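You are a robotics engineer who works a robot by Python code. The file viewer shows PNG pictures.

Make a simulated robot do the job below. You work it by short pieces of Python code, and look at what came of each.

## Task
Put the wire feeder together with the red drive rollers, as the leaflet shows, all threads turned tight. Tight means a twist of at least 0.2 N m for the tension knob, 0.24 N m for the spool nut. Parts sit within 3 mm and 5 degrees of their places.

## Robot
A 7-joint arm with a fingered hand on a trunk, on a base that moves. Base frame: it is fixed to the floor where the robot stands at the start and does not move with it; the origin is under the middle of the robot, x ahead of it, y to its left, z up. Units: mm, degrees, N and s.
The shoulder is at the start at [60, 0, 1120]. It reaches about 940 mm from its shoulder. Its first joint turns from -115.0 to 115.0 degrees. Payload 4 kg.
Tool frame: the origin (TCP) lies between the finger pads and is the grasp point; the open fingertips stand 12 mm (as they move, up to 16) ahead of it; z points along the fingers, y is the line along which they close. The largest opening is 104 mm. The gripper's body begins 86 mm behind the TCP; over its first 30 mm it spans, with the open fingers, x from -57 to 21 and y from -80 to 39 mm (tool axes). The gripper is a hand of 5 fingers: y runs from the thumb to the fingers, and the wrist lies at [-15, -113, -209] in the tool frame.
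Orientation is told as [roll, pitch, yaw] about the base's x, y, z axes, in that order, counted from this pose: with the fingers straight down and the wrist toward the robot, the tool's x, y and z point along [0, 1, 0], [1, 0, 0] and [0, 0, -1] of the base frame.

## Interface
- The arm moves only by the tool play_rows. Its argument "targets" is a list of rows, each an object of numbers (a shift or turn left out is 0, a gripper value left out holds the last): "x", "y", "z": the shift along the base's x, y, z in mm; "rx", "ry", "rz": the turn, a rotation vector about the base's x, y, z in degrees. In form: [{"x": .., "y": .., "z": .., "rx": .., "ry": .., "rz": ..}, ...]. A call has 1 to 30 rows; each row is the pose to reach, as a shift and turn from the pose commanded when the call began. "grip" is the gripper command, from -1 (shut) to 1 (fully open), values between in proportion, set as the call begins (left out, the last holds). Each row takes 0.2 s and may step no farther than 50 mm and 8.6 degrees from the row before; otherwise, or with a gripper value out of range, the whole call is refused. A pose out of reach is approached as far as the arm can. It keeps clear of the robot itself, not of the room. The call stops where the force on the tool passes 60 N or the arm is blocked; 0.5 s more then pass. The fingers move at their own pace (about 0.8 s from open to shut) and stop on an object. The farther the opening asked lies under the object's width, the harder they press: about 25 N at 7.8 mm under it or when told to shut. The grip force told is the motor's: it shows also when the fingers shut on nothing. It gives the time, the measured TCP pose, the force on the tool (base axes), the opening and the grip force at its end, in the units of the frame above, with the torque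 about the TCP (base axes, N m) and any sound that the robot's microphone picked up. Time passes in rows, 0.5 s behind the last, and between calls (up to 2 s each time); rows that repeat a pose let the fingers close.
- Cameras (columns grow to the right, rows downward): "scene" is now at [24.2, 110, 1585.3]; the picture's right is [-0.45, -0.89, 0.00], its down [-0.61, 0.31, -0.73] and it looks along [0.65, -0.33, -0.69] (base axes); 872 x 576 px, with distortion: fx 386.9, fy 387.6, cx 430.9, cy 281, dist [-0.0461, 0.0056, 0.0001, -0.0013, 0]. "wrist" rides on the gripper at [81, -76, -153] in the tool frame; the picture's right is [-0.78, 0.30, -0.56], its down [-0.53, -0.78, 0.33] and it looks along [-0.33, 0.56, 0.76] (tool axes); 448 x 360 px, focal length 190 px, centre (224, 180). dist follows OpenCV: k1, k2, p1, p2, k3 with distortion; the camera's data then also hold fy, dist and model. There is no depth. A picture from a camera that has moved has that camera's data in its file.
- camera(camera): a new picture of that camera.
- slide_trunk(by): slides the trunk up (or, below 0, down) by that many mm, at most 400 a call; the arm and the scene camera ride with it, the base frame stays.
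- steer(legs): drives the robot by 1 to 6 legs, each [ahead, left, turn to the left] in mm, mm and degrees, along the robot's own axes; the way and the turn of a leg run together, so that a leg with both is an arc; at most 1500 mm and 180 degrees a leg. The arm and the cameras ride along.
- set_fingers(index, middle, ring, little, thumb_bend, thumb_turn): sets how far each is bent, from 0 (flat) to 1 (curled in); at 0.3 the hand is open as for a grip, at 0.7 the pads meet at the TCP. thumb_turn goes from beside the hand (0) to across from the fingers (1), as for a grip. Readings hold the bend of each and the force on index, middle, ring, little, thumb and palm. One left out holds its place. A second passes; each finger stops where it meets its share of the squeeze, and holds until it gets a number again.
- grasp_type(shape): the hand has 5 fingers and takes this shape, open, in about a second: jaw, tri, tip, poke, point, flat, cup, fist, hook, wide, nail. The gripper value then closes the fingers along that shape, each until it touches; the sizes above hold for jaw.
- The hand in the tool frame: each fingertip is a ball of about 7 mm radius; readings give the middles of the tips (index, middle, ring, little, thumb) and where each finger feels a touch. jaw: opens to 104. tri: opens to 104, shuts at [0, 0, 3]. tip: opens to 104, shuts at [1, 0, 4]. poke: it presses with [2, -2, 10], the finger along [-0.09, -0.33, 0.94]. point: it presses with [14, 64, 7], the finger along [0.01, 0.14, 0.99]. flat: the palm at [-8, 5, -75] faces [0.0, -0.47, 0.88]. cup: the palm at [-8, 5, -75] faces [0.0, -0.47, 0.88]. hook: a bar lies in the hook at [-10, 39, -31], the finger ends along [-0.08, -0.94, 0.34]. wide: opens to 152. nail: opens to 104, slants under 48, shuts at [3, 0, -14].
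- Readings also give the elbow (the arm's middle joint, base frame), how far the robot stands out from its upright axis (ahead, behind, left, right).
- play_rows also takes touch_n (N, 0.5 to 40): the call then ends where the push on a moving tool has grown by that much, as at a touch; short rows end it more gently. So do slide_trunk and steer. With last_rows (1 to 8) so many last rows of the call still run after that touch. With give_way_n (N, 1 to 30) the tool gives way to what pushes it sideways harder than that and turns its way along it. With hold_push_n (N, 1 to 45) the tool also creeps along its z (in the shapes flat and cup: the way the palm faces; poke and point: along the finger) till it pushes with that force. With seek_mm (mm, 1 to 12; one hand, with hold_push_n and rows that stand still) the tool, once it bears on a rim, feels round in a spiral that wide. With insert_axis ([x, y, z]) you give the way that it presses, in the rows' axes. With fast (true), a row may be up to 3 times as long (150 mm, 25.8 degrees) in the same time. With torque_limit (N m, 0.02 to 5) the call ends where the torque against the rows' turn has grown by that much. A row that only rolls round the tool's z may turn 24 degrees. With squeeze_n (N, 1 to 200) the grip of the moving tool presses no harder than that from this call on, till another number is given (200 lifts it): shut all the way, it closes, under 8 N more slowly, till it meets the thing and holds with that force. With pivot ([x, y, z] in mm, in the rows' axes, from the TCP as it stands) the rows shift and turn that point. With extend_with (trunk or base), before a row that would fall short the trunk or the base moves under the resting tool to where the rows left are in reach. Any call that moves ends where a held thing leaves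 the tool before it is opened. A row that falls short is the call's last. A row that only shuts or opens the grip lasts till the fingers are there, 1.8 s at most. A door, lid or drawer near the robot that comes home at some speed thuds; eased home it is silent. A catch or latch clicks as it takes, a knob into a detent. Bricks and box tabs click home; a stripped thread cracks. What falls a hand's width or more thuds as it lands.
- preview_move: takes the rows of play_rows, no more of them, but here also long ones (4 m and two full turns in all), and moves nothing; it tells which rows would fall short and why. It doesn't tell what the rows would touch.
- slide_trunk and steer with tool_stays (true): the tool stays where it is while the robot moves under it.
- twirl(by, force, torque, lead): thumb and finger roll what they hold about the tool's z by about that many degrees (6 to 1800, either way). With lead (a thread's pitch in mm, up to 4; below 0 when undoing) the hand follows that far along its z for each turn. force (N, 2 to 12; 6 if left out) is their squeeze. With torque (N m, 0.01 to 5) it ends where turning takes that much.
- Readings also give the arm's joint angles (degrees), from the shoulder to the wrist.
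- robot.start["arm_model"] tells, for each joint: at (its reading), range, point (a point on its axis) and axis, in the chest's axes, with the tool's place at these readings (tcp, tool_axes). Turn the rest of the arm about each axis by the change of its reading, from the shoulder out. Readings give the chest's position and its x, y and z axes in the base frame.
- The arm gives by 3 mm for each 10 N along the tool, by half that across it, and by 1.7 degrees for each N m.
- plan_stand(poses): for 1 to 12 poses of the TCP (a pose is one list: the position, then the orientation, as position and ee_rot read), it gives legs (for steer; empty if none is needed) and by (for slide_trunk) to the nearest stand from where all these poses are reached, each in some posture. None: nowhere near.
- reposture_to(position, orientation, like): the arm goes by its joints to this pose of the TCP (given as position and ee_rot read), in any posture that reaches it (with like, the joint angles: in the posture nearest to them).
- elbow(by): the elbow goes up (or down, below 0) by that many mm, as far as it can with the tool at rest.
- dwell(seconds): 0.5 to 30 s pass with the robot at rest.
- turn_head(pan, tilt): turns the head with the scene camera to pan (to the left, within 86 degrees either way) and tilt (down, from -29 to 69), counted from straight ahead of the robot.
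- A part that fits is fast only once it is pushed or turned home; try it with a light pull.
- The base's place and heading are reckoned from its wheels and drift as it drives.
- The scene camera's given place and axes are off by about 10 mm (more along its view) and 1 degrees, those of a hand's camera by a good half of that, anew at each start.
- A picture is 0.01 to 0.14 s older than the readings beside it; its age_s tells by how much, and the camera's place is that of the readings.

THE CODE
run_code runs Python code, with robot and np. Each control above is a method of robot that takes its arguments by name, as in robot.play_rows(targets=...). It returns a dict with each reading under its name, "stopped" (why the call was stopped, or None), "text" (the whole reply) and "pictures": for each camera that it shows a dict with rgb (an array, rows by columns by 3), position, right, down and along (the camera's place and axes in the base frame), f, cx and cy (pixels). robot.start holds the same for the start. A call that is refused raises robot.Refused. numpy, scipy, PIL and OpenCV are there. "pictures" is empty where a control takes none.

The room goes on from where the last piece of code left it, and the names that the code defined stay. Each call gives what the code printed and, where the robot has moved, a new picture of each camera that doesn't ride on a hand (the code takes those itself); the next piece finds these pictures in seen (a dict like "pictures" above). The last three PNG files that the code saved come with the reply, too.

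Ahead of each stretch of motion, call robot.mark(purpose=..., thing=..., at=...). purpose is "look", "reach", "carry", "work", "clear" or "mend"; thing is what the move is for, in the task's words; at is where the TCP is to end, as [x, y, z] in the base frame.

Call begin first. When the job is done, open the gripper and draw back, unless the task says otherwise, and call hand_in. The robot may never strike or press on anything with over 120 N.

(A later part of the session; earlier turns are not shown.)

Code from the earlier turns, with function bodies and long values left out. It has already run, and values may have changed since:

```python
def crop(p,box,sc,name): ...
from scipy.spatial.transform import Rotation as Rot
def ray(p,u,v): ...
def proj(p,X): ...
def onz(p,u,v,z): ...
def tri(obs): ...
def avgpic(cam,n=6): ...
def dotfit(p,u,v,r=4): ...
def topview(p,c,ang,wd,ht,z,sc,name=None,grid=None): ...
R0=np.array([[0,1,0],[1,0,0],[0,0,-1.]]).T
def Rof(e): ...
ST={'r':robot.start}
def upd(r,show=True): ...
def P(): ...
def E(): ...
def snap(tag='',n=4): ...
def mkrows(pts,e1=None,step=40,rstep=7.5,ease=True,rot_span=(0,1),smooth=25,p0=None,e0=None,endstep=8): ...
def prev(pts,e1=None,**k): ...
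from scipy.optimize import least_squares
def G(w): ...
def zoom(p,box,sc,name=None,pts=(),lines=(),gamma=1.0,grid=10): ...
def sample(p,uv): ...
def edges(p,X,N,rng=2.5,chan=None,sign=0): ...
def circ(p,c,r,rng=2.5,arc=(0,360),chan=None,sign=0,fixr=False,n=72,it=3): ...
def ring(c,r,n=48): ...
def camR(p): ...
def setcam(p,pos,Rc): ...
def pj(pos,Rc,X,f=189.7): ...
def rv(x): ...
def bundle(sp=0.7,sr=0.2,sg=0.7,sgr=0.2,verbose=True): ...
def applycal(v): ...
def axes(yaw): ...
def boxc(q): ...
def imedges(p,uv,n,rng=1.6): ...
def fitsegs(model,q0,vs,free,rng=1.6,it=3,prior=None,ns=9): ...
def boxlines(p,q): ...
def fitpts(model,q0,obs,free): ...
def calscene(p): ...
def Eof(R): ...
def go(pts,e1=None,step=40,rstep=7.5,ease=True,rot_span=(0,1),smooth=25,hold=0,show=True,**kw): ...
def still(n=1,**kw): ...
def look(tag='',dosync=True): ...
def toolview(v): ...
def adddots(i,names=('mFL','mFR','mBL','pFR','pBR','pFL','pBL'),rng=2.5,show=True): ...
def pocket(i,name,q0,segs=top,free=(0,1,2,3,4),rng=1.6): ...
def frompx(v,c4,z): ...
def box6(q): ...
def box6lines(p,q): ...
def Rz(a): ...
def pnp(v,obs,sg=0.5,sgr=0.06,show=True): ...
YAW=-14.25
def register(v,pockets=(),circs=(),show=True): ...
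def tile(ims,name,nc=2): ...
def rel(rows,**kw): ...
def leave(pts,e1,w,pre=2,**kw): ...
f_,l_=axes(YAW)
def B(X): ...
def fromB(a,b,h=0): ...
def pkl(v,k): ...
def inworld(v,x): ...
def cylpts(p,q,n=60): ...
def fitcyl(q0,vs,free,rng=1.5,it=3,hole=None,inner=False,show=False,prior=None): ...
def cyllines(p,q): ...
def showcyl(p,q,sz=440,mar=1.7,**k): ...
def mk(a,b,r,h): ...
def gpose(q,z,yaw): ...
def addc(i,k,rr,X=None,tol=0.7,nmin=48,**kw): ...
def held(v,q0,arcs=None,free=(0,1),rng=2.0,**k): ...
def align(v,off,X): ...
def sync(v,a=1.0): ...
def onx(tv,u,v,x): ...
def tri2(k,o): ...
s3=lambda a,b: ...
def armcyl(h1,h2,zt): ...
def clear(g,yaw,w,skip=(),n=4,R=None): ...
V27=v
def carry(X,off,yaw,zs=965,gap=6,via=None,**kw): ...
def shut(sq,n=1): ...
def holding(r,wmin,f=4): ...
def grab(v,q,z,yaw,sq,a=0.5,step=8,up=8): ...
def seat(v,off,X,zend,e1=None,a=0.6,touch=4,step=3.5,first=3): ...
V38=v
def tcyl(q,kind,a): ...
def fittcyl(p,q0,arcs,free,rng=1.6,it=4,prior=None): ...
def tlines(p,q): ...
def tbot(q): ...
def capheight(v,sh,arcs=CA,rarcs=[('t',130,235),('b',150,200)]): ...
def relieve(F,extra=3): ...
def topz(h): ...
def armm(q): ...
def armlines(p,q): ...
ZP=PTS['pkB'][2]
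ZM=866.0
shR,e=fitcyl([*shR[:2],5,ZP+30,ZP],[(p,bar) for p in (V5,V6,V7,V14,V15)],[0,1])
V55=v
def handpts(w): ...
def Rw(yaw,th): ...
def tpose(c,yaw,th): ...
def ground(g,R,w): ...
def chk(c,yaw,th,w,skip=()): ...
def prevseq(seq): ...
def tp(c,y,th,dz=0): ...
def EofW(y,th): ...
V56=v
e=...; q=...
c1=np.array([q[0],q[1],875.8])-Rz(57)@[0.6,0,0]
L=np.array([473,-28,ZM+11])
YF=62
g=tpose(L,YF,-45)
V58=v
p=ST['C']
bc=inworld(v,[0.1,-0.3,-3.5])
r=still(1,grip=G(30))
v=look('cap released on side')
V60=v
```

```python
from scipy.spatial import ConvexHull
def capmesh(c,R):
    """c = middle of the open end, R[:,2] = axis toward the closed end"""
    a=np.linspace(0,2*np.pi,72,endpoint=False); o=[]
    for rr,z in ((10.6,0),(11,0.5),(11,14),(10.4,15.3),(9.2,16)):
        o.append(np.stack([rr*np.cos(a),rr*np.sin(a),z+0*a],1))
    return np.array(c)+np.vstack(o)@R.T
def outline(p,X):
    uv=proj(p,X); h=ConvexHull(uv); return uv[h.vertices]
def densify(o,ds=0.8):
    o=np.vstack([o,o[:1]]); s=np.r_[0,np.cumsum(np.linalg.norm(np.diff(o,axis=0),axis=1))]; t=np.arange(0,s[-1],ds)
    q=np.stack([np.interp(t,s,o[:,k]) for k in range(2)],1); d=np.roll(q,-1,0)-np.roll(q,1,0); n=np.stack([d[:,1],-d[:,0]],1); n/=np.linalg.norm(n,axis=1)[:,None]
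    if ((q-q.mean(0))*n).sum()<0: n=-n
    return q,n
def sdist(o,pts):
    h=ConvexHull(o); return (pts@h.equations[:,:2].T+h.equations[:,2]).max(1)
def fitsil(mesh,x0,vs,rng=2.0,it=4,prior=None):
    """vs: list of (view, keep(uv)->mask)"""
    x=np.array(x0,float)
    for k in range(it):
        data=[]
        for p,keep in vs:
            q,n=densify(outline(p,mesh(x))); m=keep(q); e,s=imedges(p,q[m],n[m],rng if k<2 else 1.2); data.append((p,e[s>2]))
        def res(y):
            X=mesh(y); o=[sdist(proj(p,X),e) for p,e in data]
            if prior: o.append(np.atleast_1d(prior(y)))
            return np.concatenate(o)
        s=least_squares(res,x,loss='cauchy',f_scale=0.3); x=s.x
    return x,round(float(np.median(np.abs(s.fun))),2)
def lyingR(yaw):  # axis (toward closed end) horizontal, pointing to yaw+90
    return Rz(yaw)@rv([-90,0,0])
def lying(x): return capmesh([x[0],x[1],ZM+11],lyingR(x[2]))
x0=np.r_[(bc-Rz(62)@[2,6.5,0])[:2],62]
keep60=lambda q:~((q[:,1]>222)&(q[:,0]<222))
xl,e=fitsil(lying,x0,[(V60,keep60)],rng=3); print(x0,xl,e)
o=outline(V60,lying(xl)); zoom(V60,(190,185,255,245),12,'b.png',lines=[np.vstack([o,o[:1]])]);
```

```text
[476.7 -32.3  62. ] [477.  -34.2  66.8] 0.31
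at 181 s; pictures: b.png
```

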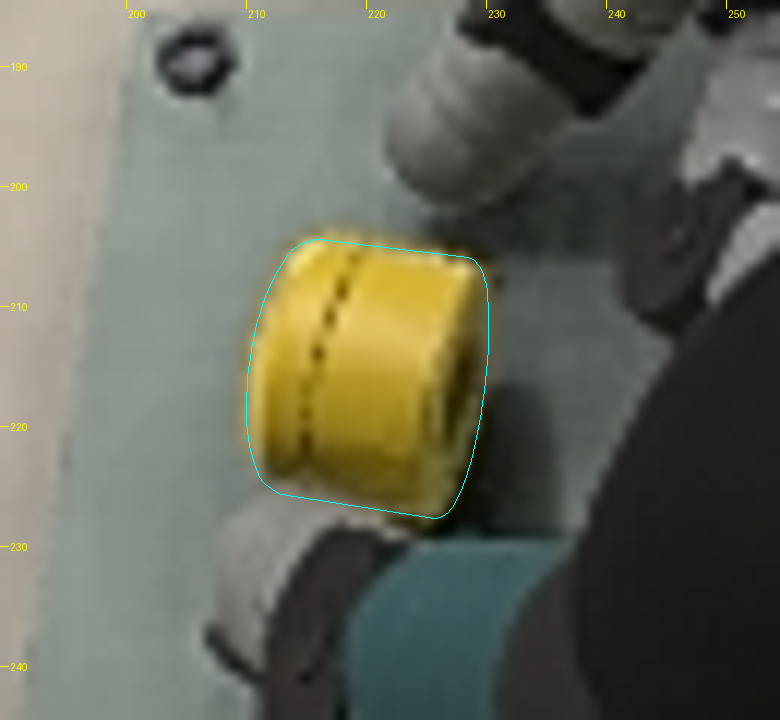

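```python
YF=65; TH2=50
c2=np.array([xl[0],xl[1],ZM+11])+lyingR(xl[2])@[0,0,6.3]
print(c2,chk(c2,YF,TH2,32),chk(c2,YF,0,32),chk(c2,YF,25,32))
sync(V60,0.8); p=ST['C']; g=tpose(c2,YF,TH2)
robot.mark(purpose='mend',thing='yellow cap',at=list(g))
rows=[]; Rc=Rof(ST['CE']); n=15
for i in range(1,n+1):
    t=i/n; u=0.4*t+0.6*t*t*(3-2*t); yy=62.2+(YF-62.2)*u; th=-44.9+(TH2+44.9)*u
    cc=bc+(c2-bc)*min(1,t*4)+[0,0,2.0*np.sin(np.pi*t)]
    w_=Rot.from_matrix(Rw(yy,th)@R0@Rc.T).as_rotvec(degrees=True)
    rows.append(list(tpose(cc,yy,th)-p)+list(w_))
print(np.abs(np.diff(np.array(rows),axis=0)).max(0))
r=rel(rows,grip=G(34))
print(r['joint angles'])
v=look('swung over'); register(v,circs=[('grey1',17.6),('a2h1',3.5),('a2h2',3.5)]); V61=v
zoom(v,(0,0,448,360),3,'a.png',grid=0)
o=outline(v,lying(xl)); zoom(v,(190,185,255,245),12,'b.png',lines=[np.vstack([o,o[:1]])]);
```

```text
[471.2 -31.7 877. ] ([(17.2, 'plate', 'index'), (20.8, 'grey1', 'thumb'), (41.8, 'arm2', 'thumb')], (8.2, 'index')) ([(8.9, 'plate', 'index'), (19.6, 'grey1', 'thumb'), (39.6, 'arm2', 'thumb')], (12.3, 'thumb')) ([(12.1, 'plate', 'index'), (20.7, 'grey1', 'thumb'), (41.0, 'arm2', 'thumb')], (11.2, 'index'))
[0.5 1.  1.2 3.7 7.4 0.2]
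t 184.5 pos [470.7, -29.8, 880.4] rot [-49.8, -0.1, 64.8] F [-0.4, 0.9, 0.3] T [-0.03, -0.02, -0.01] w 34.5 gf 0.0 ff [0.1, 0.1, 0.0, 0.0, 0.0, 0.0] stop None
   >> joints allow a turn about the tool's z of: [90.0, -330.0]
[39.1, 45.6, 22.1, 137.6, -33.4, -50.2, -78.8]
view 61 swung over T [470.76 -30.33 879.35] E [-49.78  -0.1   64.9 ] cmd [468.57 -30.58 879.02] [-50.   0.  65.] read-cam [-0.13  1.07  2.11] tips [[-0.4, 24.4, 4.2], [-0.6, -24.9, 2.5]]
  using []
  pnp T [470.81 -30.49 878.6 ] E [-49.78  -0.11  64.97] T-cmd [ 2.24  0.09 -0.42] res []
at 185 s; pictures: scene, a.png, b.png
```

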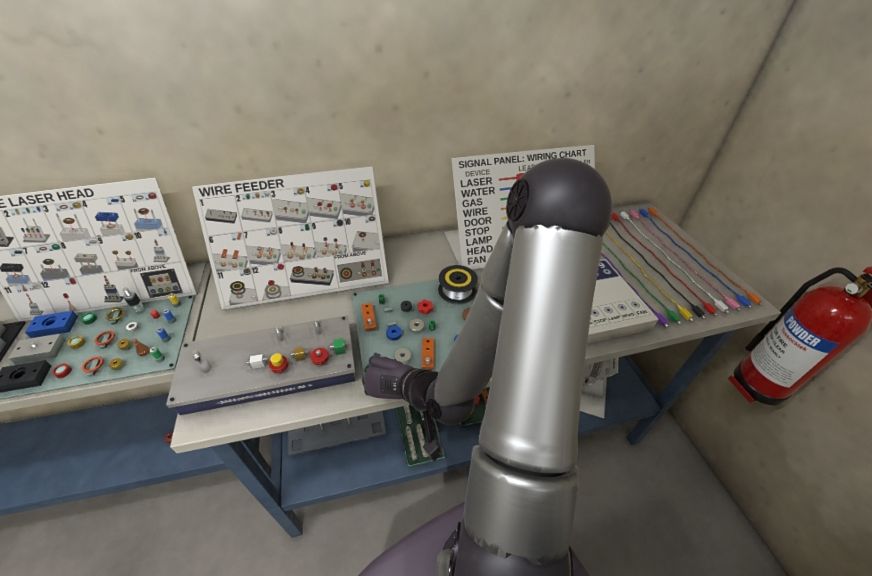

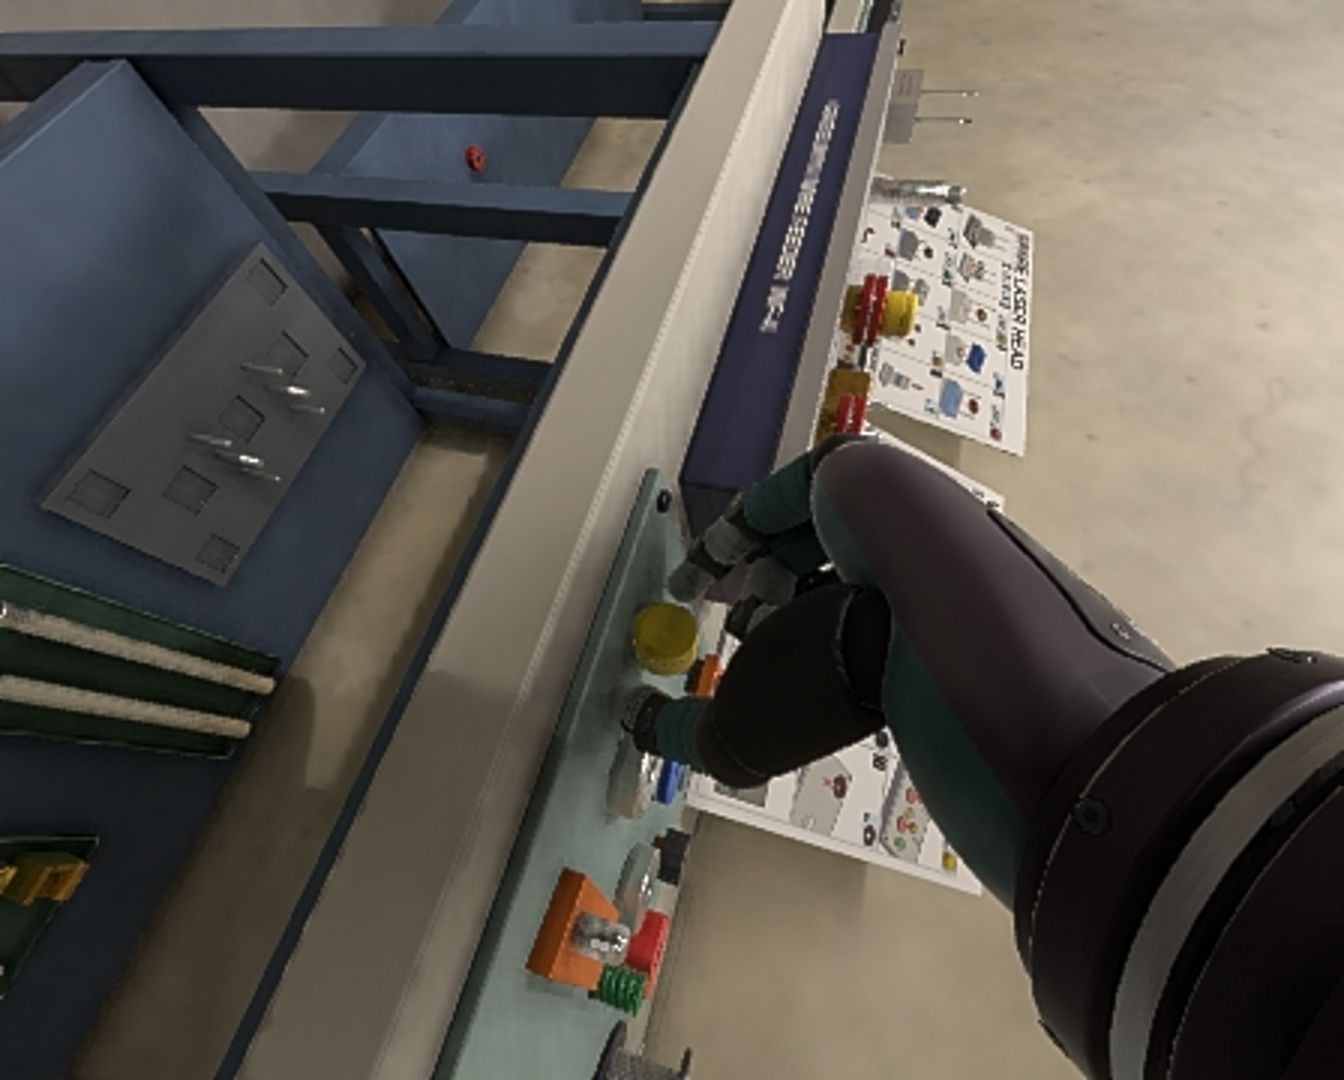

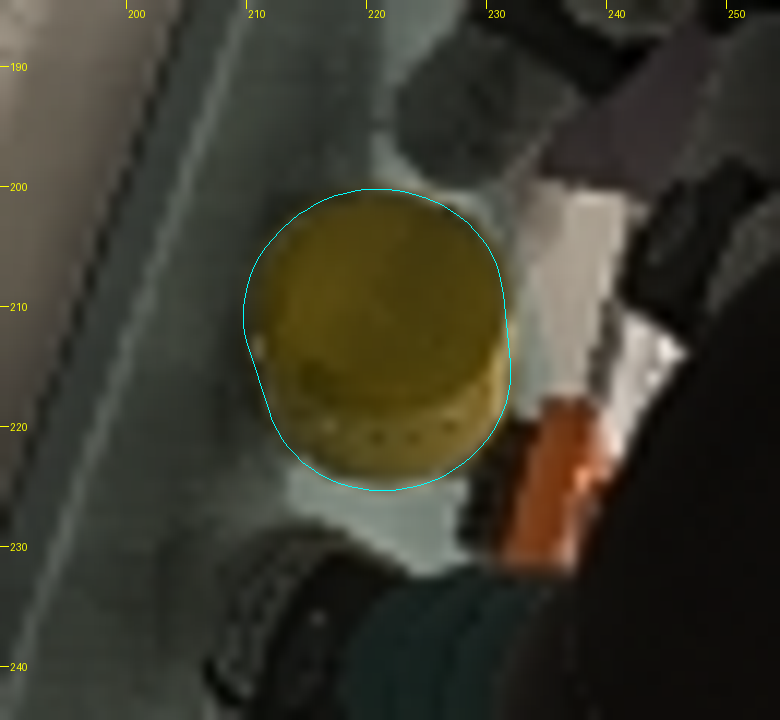

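```python
r=shut(6)
v=look('cap pinched 2'); register(v); V62=v
tv=toolview(v)
# cap in the tool's upright frame: axis at 50 deg from tool up toward +y
def capU(x): return capmesh(x[:3],rv([x[3],x[4],0])@rv([TH2-90,0,0]))
cU=(np.array([xl[0],xl[1],ZM+11])-v['T'])@v['R']@R0.T; print(cU)
keepU=lambda q:~((q[:,1]>218)&(q[:,0]<232))&~((q[:,1]<203)&(q[:,0]>221))
axU=rv([TH2-90,0,0])@[0,0,1]
xu,e=fitsil(capU,np.r_[cU,0,0],[(tv,keepU)],rng=2.5,prior=lambda y:[(y[:3]-cU)@axU/1.5,y[3]/5,y[4]/5]); print(xu,e)
o=outline(tv,capU(xu)); im0=zoom(v,(195,190,250,240),12,lines=[np.vstack([o,o[:1]])])
if holding(r,10,3):
    ST['C']=0.5*(ST['C']+v['T']); p=ST['C']
    RF=Rw(YAW,TH2-90); tgt=np.array([shR[0],shR[1],shR[3]])-RF@xu[:3]
    robot.mark(purpose='carry',thing='yellow cap',at=list(tgt-[0,0,5]))
    r=go([p+[0,0,95],tgt+[-25,-45,50],tgt+[0,0,30],tgt+[0,0,9]],EofW(YAW,TH2-90),rstep=7.5,rot_span=(0.12,0.92),step=25)
    print(r['joint angles'])
    v=look('cap2 over shaft, leaning'); register(v,circs=[]); tv=toolview(v); V63=v
    o=outline(tv,capU(xu))
    zoom(v,(0,0,448,360),3,'a.png',grid=0)
    tile([im0,zoom(v,(195,190,250,240),12,lines=[np.vstack([o,o[:1]])]+cyllines(v,shR))],'b.png')
else: im0.save('b.png')
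```

```text
t 186.9 pos [470.5, -29.7, 880.0] rot [-49.8, -0.1, 64.8] F [0.7, 0.7, -0.7] T [-0.02, -0.01, 0.03] w 15.6 gf 6.3 ff [5.6, 0.0, 0.1, 0.1, 5.6, 0.1] stop None
   >> mean force: [0.05, 0.1, -0.19] | touch: [[1.2, 9.7, 4.8], -, -, -, [-1.2, -11.4, 2.7]] | joints allow a turn about the tool's z of: [90.0, -330.0]
view 62 cap pinched 2 T [470.56 -30.25 879.02] E [-49.76  -0.11  64.91] cmd [468.57 -30.58 879.02] [-50.   0.  65.] read-cam [-0.12  1.1   1.96] tips [[0.7, 15.3, 4.1], [-0.2, -16.9, 2.0]]
  using []
  pnp T [470.6  -30.39 878.3 ] E [-49.74  -0.13  65.  ] T-cmd [ 2.03  0.2  -0.72] res []
[-0.7 -3.8 -6.5]
[  2.4  -5.4 -11.2   6.1  -0.1] 0.19
t 192.7 pos [539.0, 79.7, 961.0] rot [40.0, 0.2, -14.2] F [-0.1, -1.1, -1.0] T [0.0, 0.02, 0.02] w 15.3 gf 6.2 ff [5.6, 0.1, 0.0, 0.0, 5.7, 0.1] stop None
   >> touch: [[1.5, 10.2, 3.9], -, -, -, [0.6, -11.0, 3.4]] | joints allow a turn about the tool's z of: [210.0, -70.0]
[49.2, 42.4, 51.3, 123.1, -9.0, -14.8, 19.0]
view 63 cap2 over shaft, leaning T [538.55  80.16 960.69] E [ 40.03   0.12 -14.34] cmd [537.94  80.77 960.76] [ 40.     0.   -14.25] read-cam [ 0.91 -0.91  0.61] tips [[0.7, 15.3, 4.1], [1.1, -17.1, 2.1]]
  using ['mFL', 'mBL', 'pFR']
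  pnp T [538.29  80.33 960.74] E [ 40.04   0.06 -14.42] T-cmd [ 0.35 -0.44 -0.03] res [0.1, 0.2, -0.1, -0.1, 0.0, -0.1]
at 193 s; pictures: scene, a.png, b.png
```

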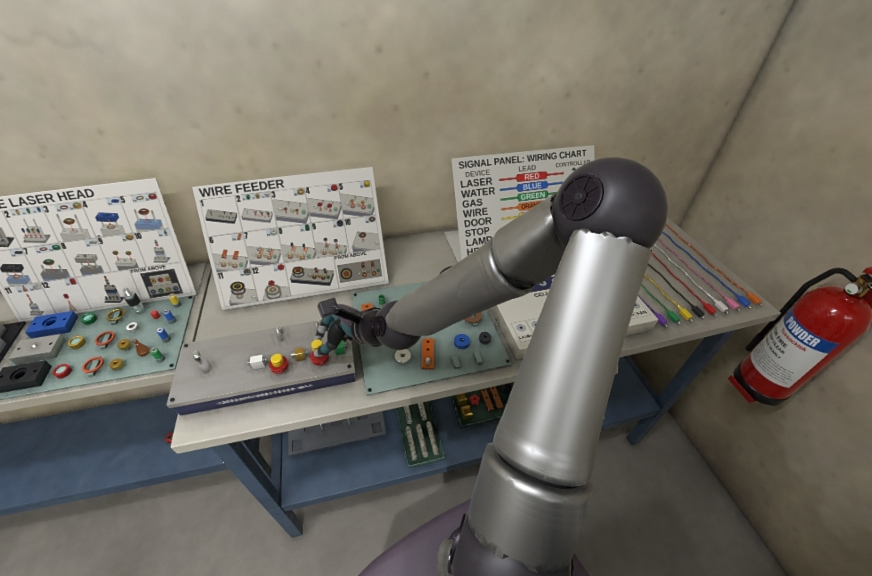

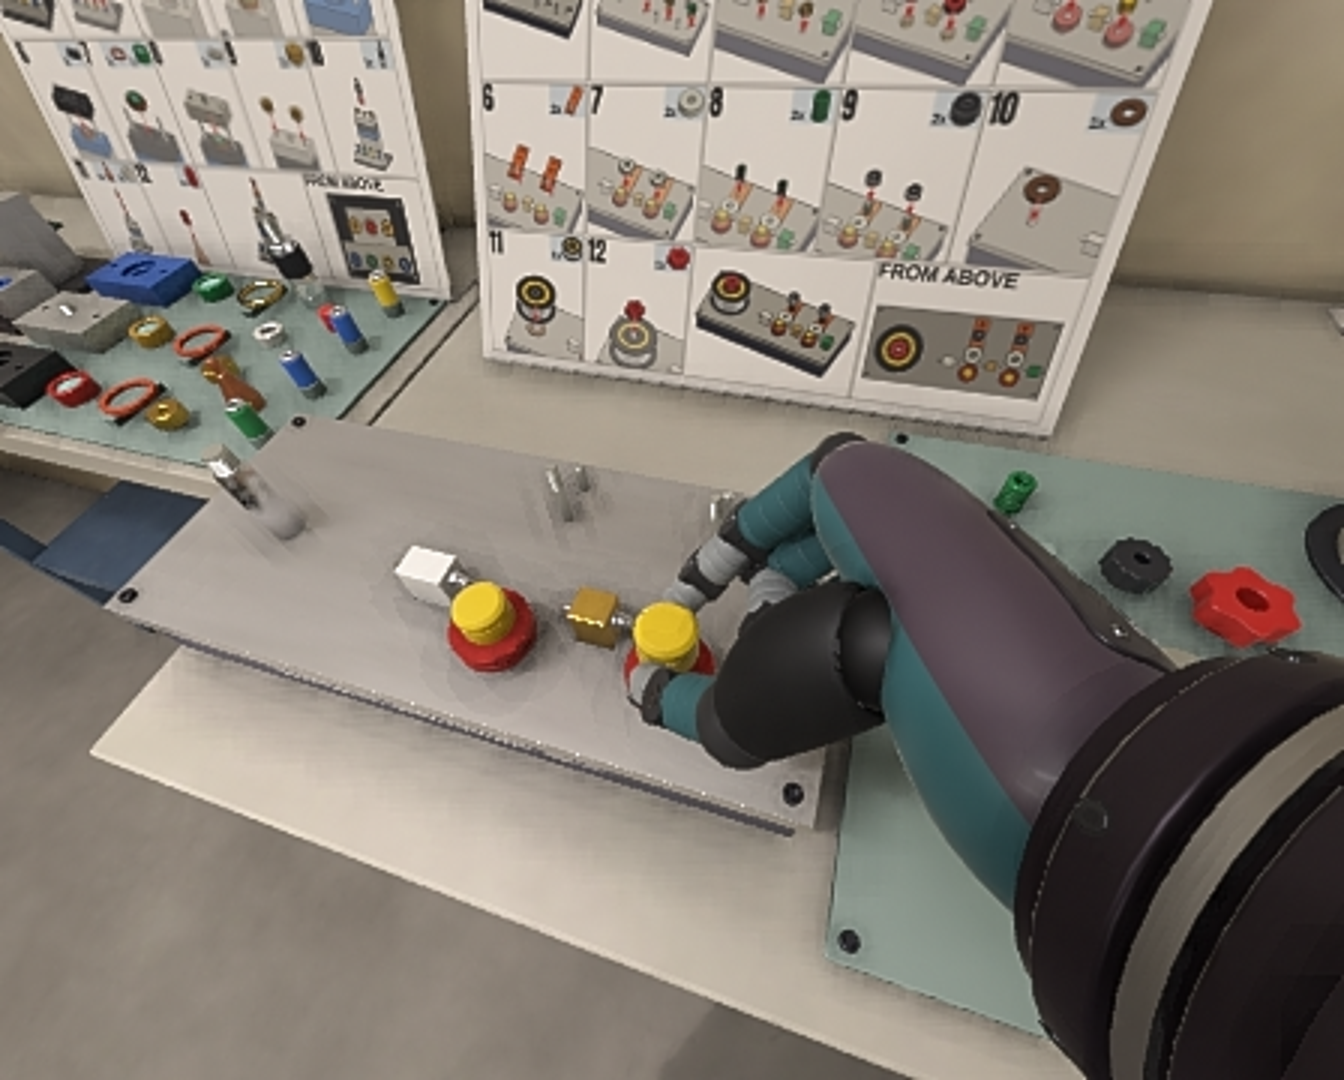

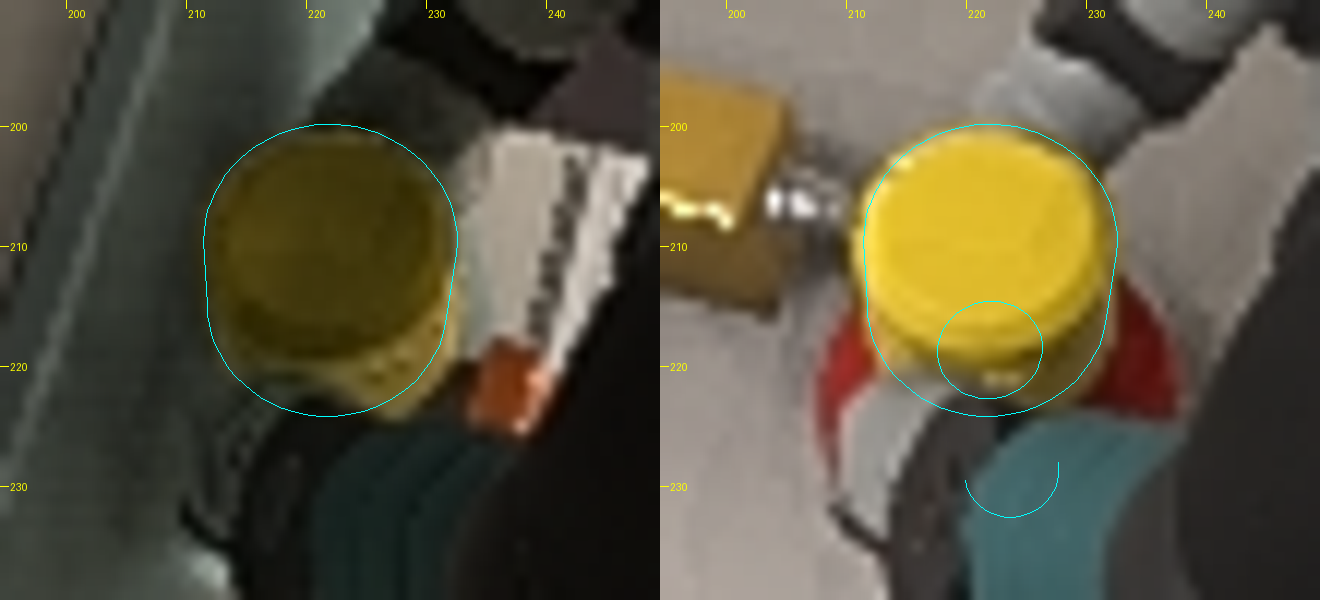

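```python
def capR(y): return rv([TH2-90,0,0])@rv([y[3],y[4],0])
def capV(y): 
    R=capR(y); return capmesh(np.array(y[:3])-R@[0,0,y[5]],R)
Pu=np.array([-0.4,0.6,-3.6]); 
keepV=lambda q:~((q[:,1]>219.5)&(q[:,0]<228))
def pri(y):
    d=(np.array(y[:3])-Pu)@rv([TH2-90,0,0]); return [d[0]/1.0*.3,d[1]/1.2*.3,d[2]/0.05,y[3]/4*.3,y[4]/4*.3,(y[5]-5.3)/1.2*.3]
yu,e=fitsil(capV,np.r_[Pu,0,0,5.3],[(tv,keepV)],rng=2.0,prior=pri); print(yu,e)
off=np.array(yu[:3])-capR(yu)@[0,0,yu[5]]
print('open end - shaft top',inworld(v,off)-[shR[0],shR[1],shR[3]],'axis',v['R']@R0.T@capR(yu)@[0,0,1]*57.3)
o=outline(tv,capV(yu)); a=np.linspace(0,2*np.pi,49)
cc=lambda rr,z: proj(tv,off+np.stack([rr*np.cos(a),rr*np.sin(a),z+0*a],1)@capR(yu).T)
tile([zoom(v,(203,193,243,233),16),zoom(v,(203,193,243,233),16,lines=[np.vstack([o,o[:1]]),cc(9.2,16),cc(11,10.3)]+[proj(v,ring([shR[0],shR[1],ZP+20],17.8))])],'b.png')
```

```text
[-0.5 -0.5 -2.7 -1.8  4.2  6. ] 0.18
open end - shaft top [-3.3 -1.5 12.7] axis [ 4.5  0.6 57.1]
at 193 s; pictures: b.png
```

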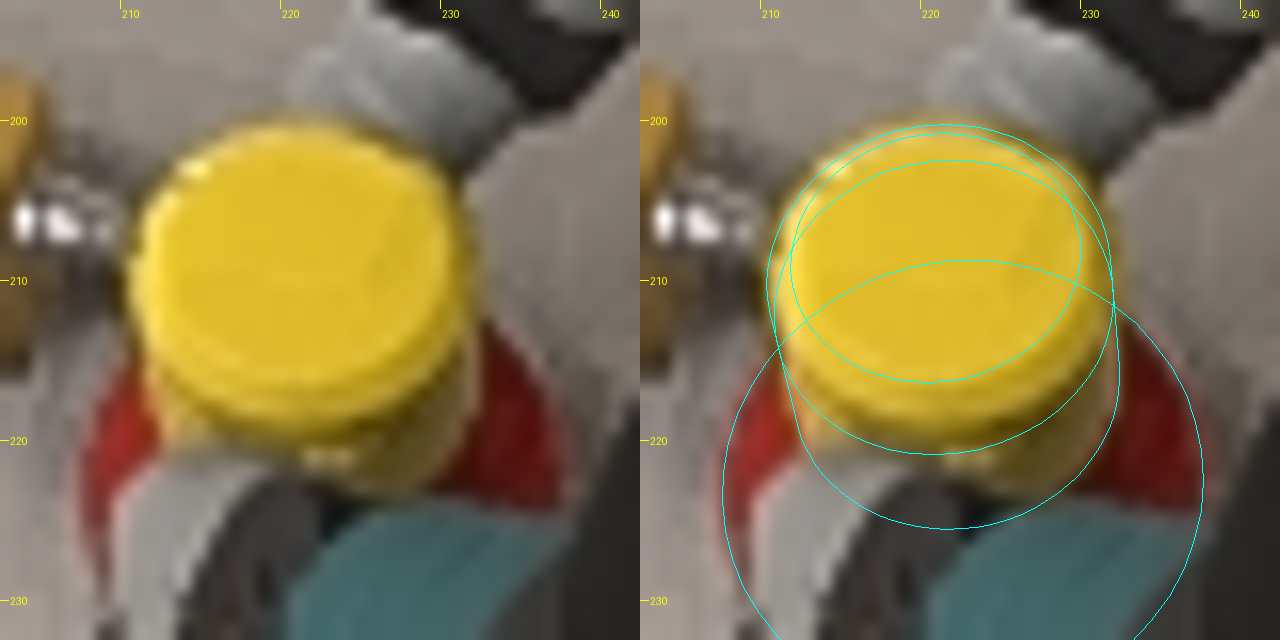

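```python
yu2=yu.copy(); yu2[3]*=0.6; yu2[4]*=0.6
off=np.array(yu2[:3])-capR(yu2)@[0,0,yu2[5]]
Rn=v['R']@R0.T; ax=Rn@capR(yu2)@[0,0,1]; Rn2=Rot.from_rotvec(np.cross(ax,[0,0,1])).as_matrix()@Rn
t=np.array([shR[0],shR[1],shR[3]])-Rn2@off; print(t)
sync(v,0.7)
robot.mark(purpose='work',thing='yellow cap',at=list(t-[0,0,7]))
r=go([t+[0,0,6],t+[0,0,-11]],Eof(Rn2@R0),step=3,ease=False,smooth=1,touch_n=3,rot_span=(0,0.3))
v=look('cap2 on?'); register(v); tv=toolview(v)
print('open end - shaft top',inworld(v,off)-[shR[0],shR[1],shR[3]])
o=outline(tv,capV(yu))
tile([zoom(v,(203,193,243,233),16),zoom(v,(203,193,243,233),16,lines=[np.vstack([o,o[:1]])]+[proj(v,ring([shR[0],shR[1],ZP+20],17.8))])],'b.png')
```

```text
[541.   81.7 948.1]
t 195.3 pos [542.2, 81.8, 941.1] rot [41.0, -2.5, -14.4] F [-0.2, 1.8, 1.2] T [-0.02, 0.0, 0.04] w 16.8 gf 6.4 ff [5.6, 0.1, 0.1, 0.1, 6.0, 0.1] stop stopped in row 9: the force on the tool changed by as much as was asked; the commanded pose now lies on the row's line, as far along as the tool got
   >> touch: [[-1.3, 11.9, 6.7], -, -, -, [-1.9, -14.1, 5.2]] | joints allow a turn about the tool's z of: [40.0, -40.0] | stopped in row 9: the force on the tool changed by as much as was asked; the commanded pose now lies on the row's line, as far along as the tool got
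view 64 cap2 on? T [542.18  81.86 940.7 ] E [ 41.06  -2.57 -14.4 ] cmd [542.2  81.8 941.1] [ 41.   -2.5 -14.4] read-cam [ 0.04 -0.11  0.8 ] tips [[0.7, 15.3, 4.1], [0.5, -17.9, 2.5]]
  using ['mFL', 'pFR']
  pnp T [541.58  81.95 940.42] E [ 41.09  -2.59 -14.41] T-cmd [-0.62  0.15 -0.68] res [-0.0, 0.2, -0.0, 0.0]
open end - shaft top [ 0.5  0.2 -7.6]
at 195 s; pictures: scene, b.png
```

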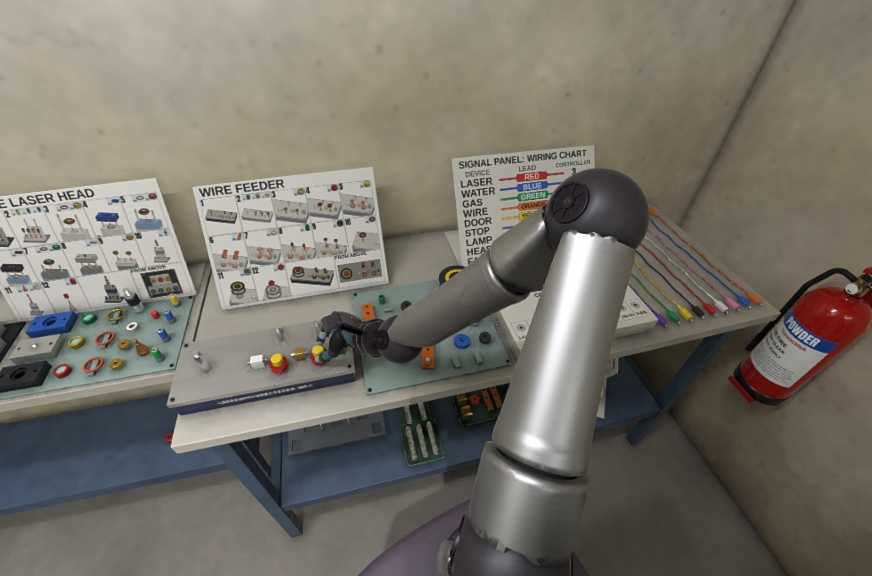

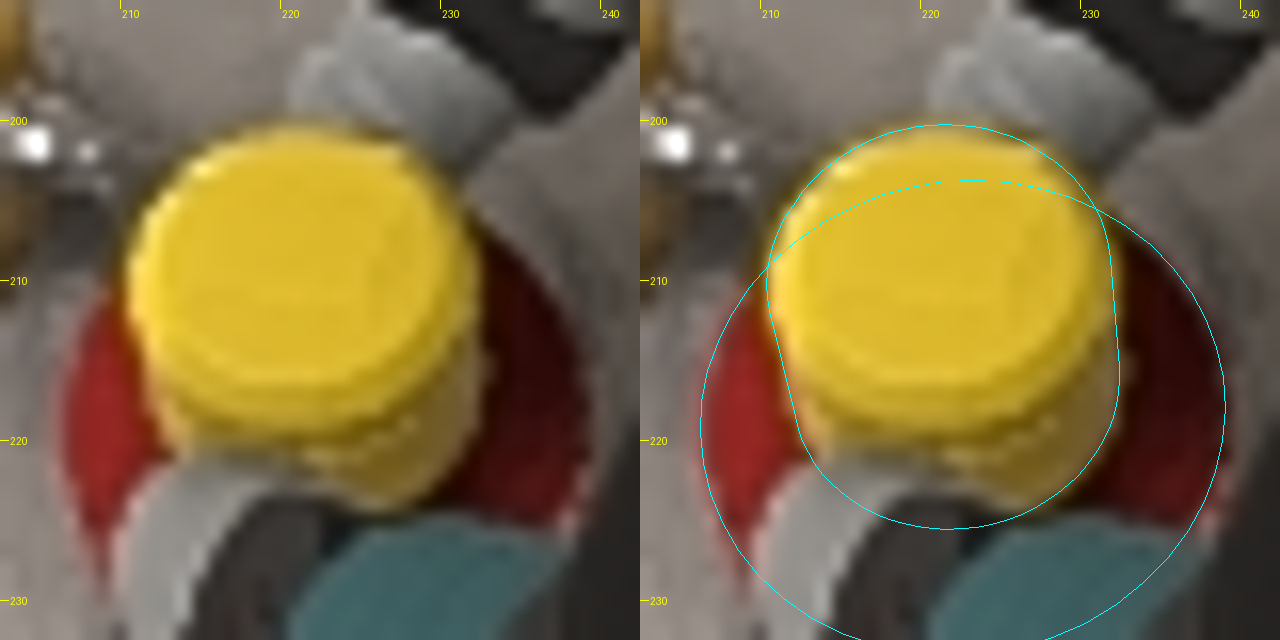

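```python
sync(v); p=ST['C']
X=np.array([shR[0],shR[1],ZP+37.3+11.5+6])+2.5*f_
robot.mark(purpose='work',thing='yellow cap',at=list(X-[0,0,7]))
r=leave([p+[0,0,14],X],[0,0,YAW],32,pre=2,step=10,rstep=8,smooth=6)
r=still(1,grip=-1,squeeze_n=10)
v=look('over cap2'); register(v)
print(v['T']-[shR[0],shR[1],ZP])
zoom(v,(185,190,245,240),13,'b.png',lines=cyllines(v,[shR[0],shR[1],10.9,ZP+35.3,ZP+21.3]));
```

```text
t 198.7 pos [543.6, 83.5, 966.3] rot [0.1, 0.0, -14.4] F [-0.5, -0.5, 0.5] T [0.01, 0.03, -0.01] w 31.6 gf 0.0 ff [0.1, 0.1, 0.0, 0.0, 0.0, 0.0] stop None
   >> joints allow a turn about the tool's z of: [170.0, -230.0]
t 201.4 pos [543.3, 83.1, 963.6] rot [0.1, 0.0, -14.2] F [-0.2, -0.8, 0.0] T [0.02, -0.04, 0.02] w 0.0 gf 10.1 ff [0.0, 0.1, 0.1, 0.0, 0.0, 0.0] stop None
   >> mean force: [0.01, -0.01, -0.04] | joints allow a turn about the tool's z of: [170.0, -230.0]
view 65 over cap2 T [543.27  82.61 963.3 ] E [  0.08  -0.09 -14.17] cmd [543.44  82.52 964.49] [  0.     0.   -14.25] read-cam [0.06 0.98 0.6 ] tips [[2.2, 2.1, 3.6], [-0.6, -8.0, 3.3]]
  using ['mFL', 'pFR', 'pBL']
  pnp T [542.89  82.29 963.28] E [  0.07  -0.13 -14.16] T-cmd [-0.55 -0.23 -1.21] res [-0.0, 0.1, 0.0, 0.0, -0.0, -0.0]
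[ 1.9 -0.8 53.6]
at 202 s; pictures: scene, b.png
```

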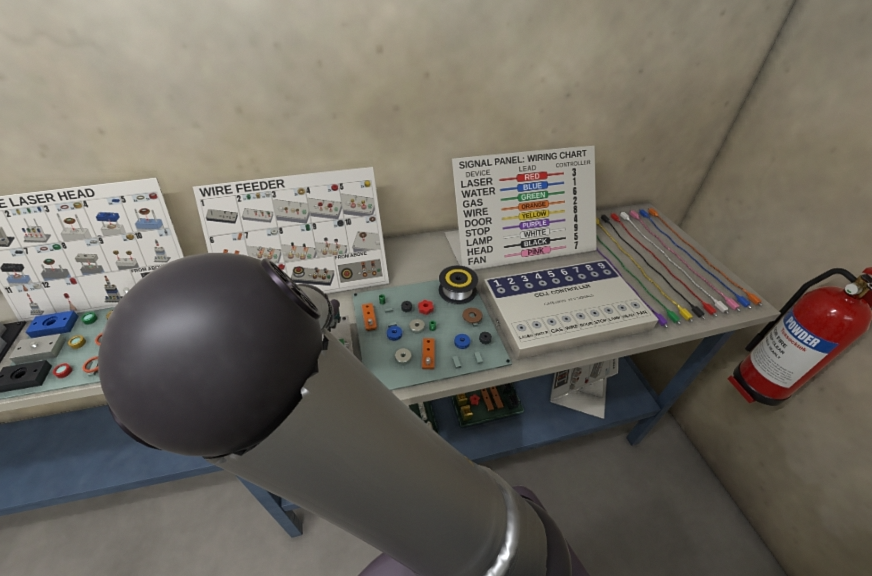

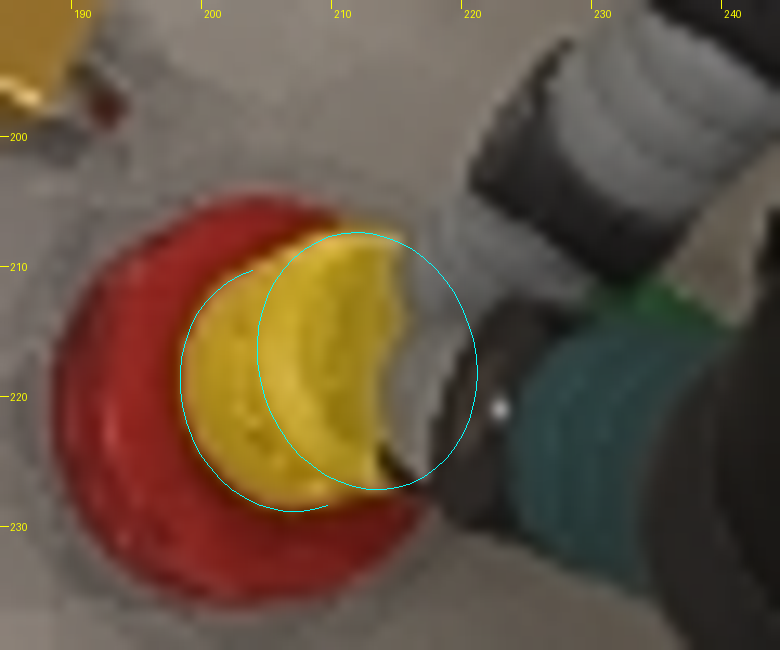

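```python
r=still(12,hold_push_n=35)
if 'snap' in r['text']:
    r=relieve(35,4)
    v=look('relieved'); register(v); sync(v)
    g=gpose(shR,ZP+35,YAW); p=ST['C']
    r=leave([[g[0],g[1],p[2]-2],g],[0,0,YAW],32,pre=1,step=7,smooth=1)
    r=shut(8)
    r=rel([[0,0,1.5],[0,0,3],[0,0,3],[0,0,3]])
v=look('cap2 check'); register(v)
zoom(v,(0,0,448,360),3,'a.png',grid=0);
```

```text
t 204.4 pos [546.6, 86.7, 955.9] rot [0.6, -0.8, -14.3] F [-1.4, 8.3, 34.2] T [0.06, 0.1, -0.06] w 0.0 gf 10.5 ff [22.3, 0.0, 0.0, 0.0, 36.3, 0.1] stop None
   >> mean force: [-1.09, 6.0, 24.94] | touch: [[2.4, -1.5, 2.9], -, -, -, [-2.2, -1.0, 5.3]] | joints allow a turn about the tool's z of: [180.0, -230.0] | heard: snap
t 205.5 pos [544.0, 82.8, 960.9] rot [0.2, 0.0, -14.2] F [0.4, 0.7, 0.2] T [-0.01, 0.01, -0.02] w 0.0 gf 9.8 ff [0.0, 0.0, 0.0, 0.0, 0.0, 0.1] stop None
   >> joints allow a turn about the tool's z of: [170.0, -230.0]
view 66 relieved T [543.6   82.32 960.32] E [  0.11  -0.07 -14.24] cmd [546.6  86.7 977.4] [  0.6  -0.8 -14.3] read-cam [0.8  0.97 1.16] tips [[3.3, -4.3, 1.5], [-6.5, 1.1, 0.1]]
  using ['mFL', 'mBL', 'pFR']
  pnp T [543.11  82.27 959.76] E [  0.08  -0.1  -14.26] T-cmd [ -3.49  -4.43 -17.64] res [-0.1, 0.1, -0.1, -0.0, -0.0, -0.0]
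t 207.7 pos [542.1, 84.8, 946.7] rot [0.0, 0.1, -14.3] F [-0.9, 0.2, 0.6] T [-0.01, 0.0, 0.01] w 34.7 gf 0.1 ff [0.0, 0.1, 0.0, 0.0, 0.0, 0.1] stop None
   >> joints allow a turn about the tool's z of: [170.0, -230.0]
t 209.6 pos [541.9, 84.6, 946.6] rot [0.0, 0.1, -14.3] F [0.2, -0.7, 0.9] T [0.0, 0.01, -0.03] w 18.9 gf 7.4 ff [6.2, 0.0, 0.0, 0.0, 6.3, 0.0] stop None
   >> mean force: [-0.08, -0.13, 0.2] | touch: [[1.5, 11.3, 3.6], -, -, -, [-0.6, -10.4, 2.2]] | joints allow a turn about the tool's z of: [170.0, -230.0]
t 210.5 pos [540.6, 83.4, 947.3] rot [-0.2, 0.1, -14.2] F [1.9, 1.5, -4.7] T [0.0, -0.01, 0.01] w 19.4 gf 8.2 ff [7.0, 0.1, 0.1, 0.1, 5.5, 0.0] stop None
   >> mean force: [0.91, 0.51, -3.63] | touch: [[0.3, 11.8, 3.6], -, -, -, [0.5, -11.1, 3.5]] | joints allow a turn about the tool's z of: [170.0, -230.0]
view 67 cap2 check T [540.84  83.71 946.61] E [ -0.11   0.1  -14.2 ] cmd [541.    83.45 947.69] [  0.     0.   -14.25] read-cam [-0.49 -0.62  1.38] tips [[-0.4, 15.8, 4.3], [0.4, -16.1, 3.2]]
  using ['mFL', 'mBL', 'pFR']
  pnp T [540.83  84.03 946.01] E [ -0.05   0.09 -14.23] T-cmd [-0.16  0.58 -1.68] res [-0.1, 0.0, 0.2, 0.1, -0.0, -0.0]
at 211 s; pictures: scene, a.png
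```

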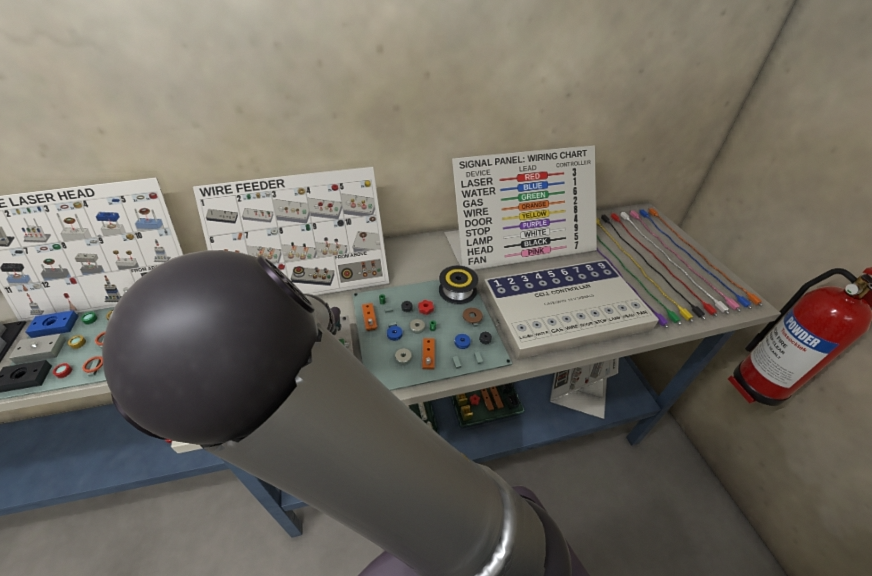

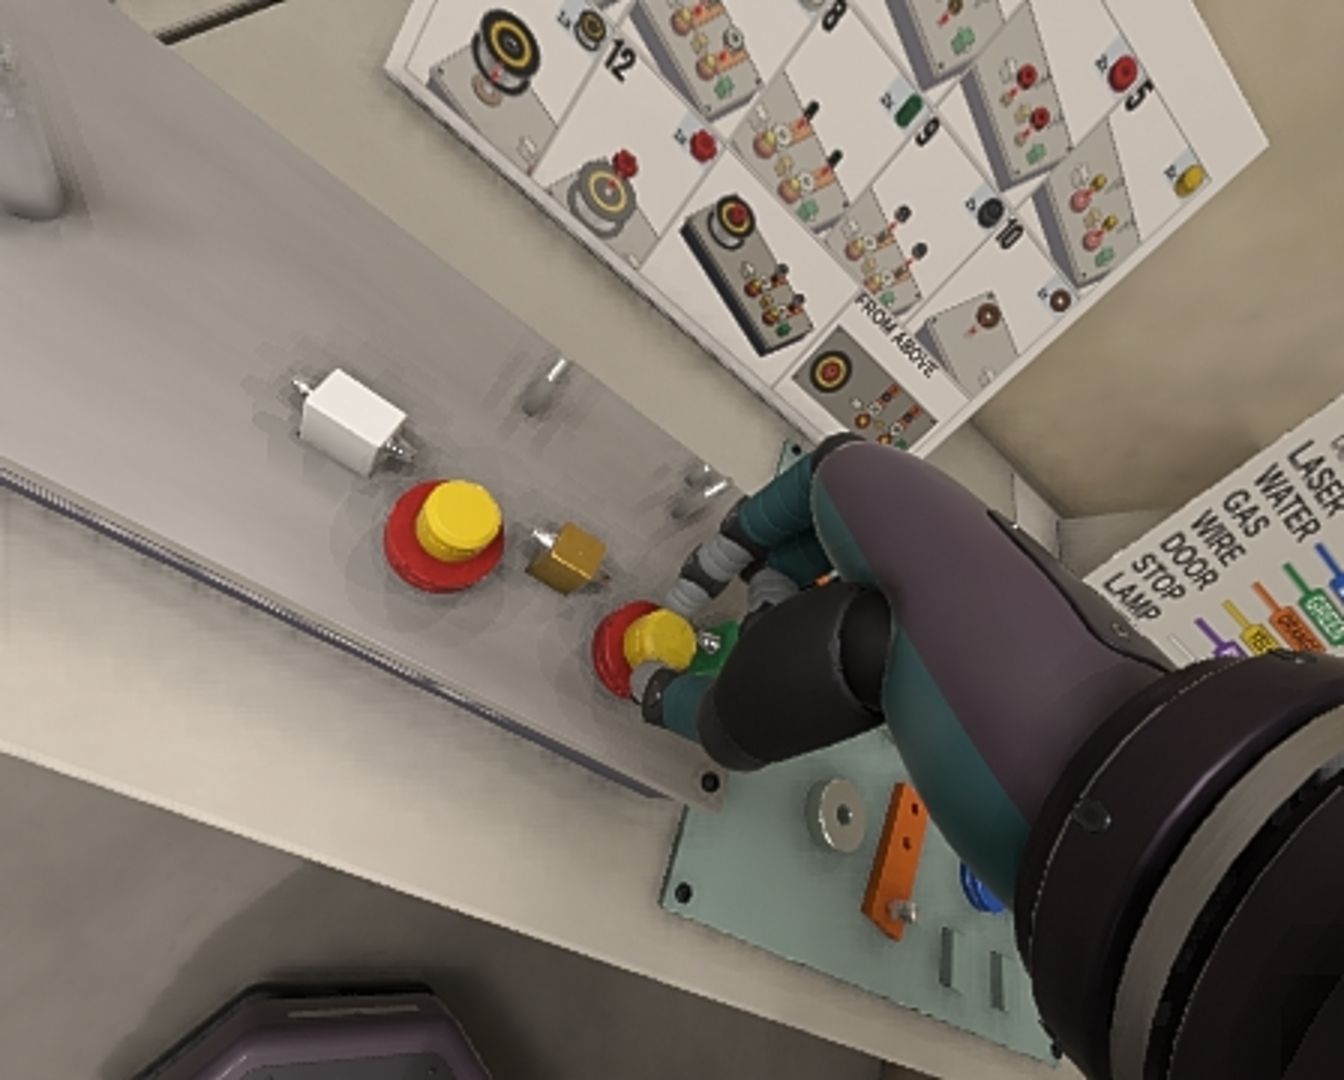

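```python
PO={'stL':mk(57,40,3,38),'stR':mk(57,-40,3,38),'pvL':mk(79,40,3,15.5),'pvR':mk(79,-40,3,15.5)}
def postlines(p,q):
    a0=cylpts(p,q); o=cyllines(p,q)
    for s in (-1,1):
        x=np.array([q[0]+q[2]*np.cos(a0+s*np.pi/2),q[1]+q[2]*np.sin(a0+s*np.pi/2)]); o.append(proj(p,[[*x,q[3]],[*x,q[4]]]))
    return o
def showposts(p,qs,sz=440,mar=1.25,ov=True):
    uv=np.vstack([np.vstack(postlines(p,q)) for q in qs]); c=(uv.max(0)+uv.min(0))/2; h=int(max(8,(uv.max(0)-uv.min(0)).max()/2*mar))
    return zoom(p,(c[0]-h,c[1]-h,int(c[0]-h)+2*h,int(c[1]-h)+2*h),sz/(2*h),lines=sum([postlines(p,q) for q in qs],[]) if ov else ())
tile([showposts(p,[PO['stR'],PO['pvR']],ov=o) for o in (False,True) for p in (V38,V58,V27)],'a.png',3)
tile([showposts(p,[PO['stL'],PO['pvL']],ov=o) for o in (False,True) for p in (V38,V58,V27)],'b.png',3)
```

```text
at 211 s; pictures: a.png, b.png
```

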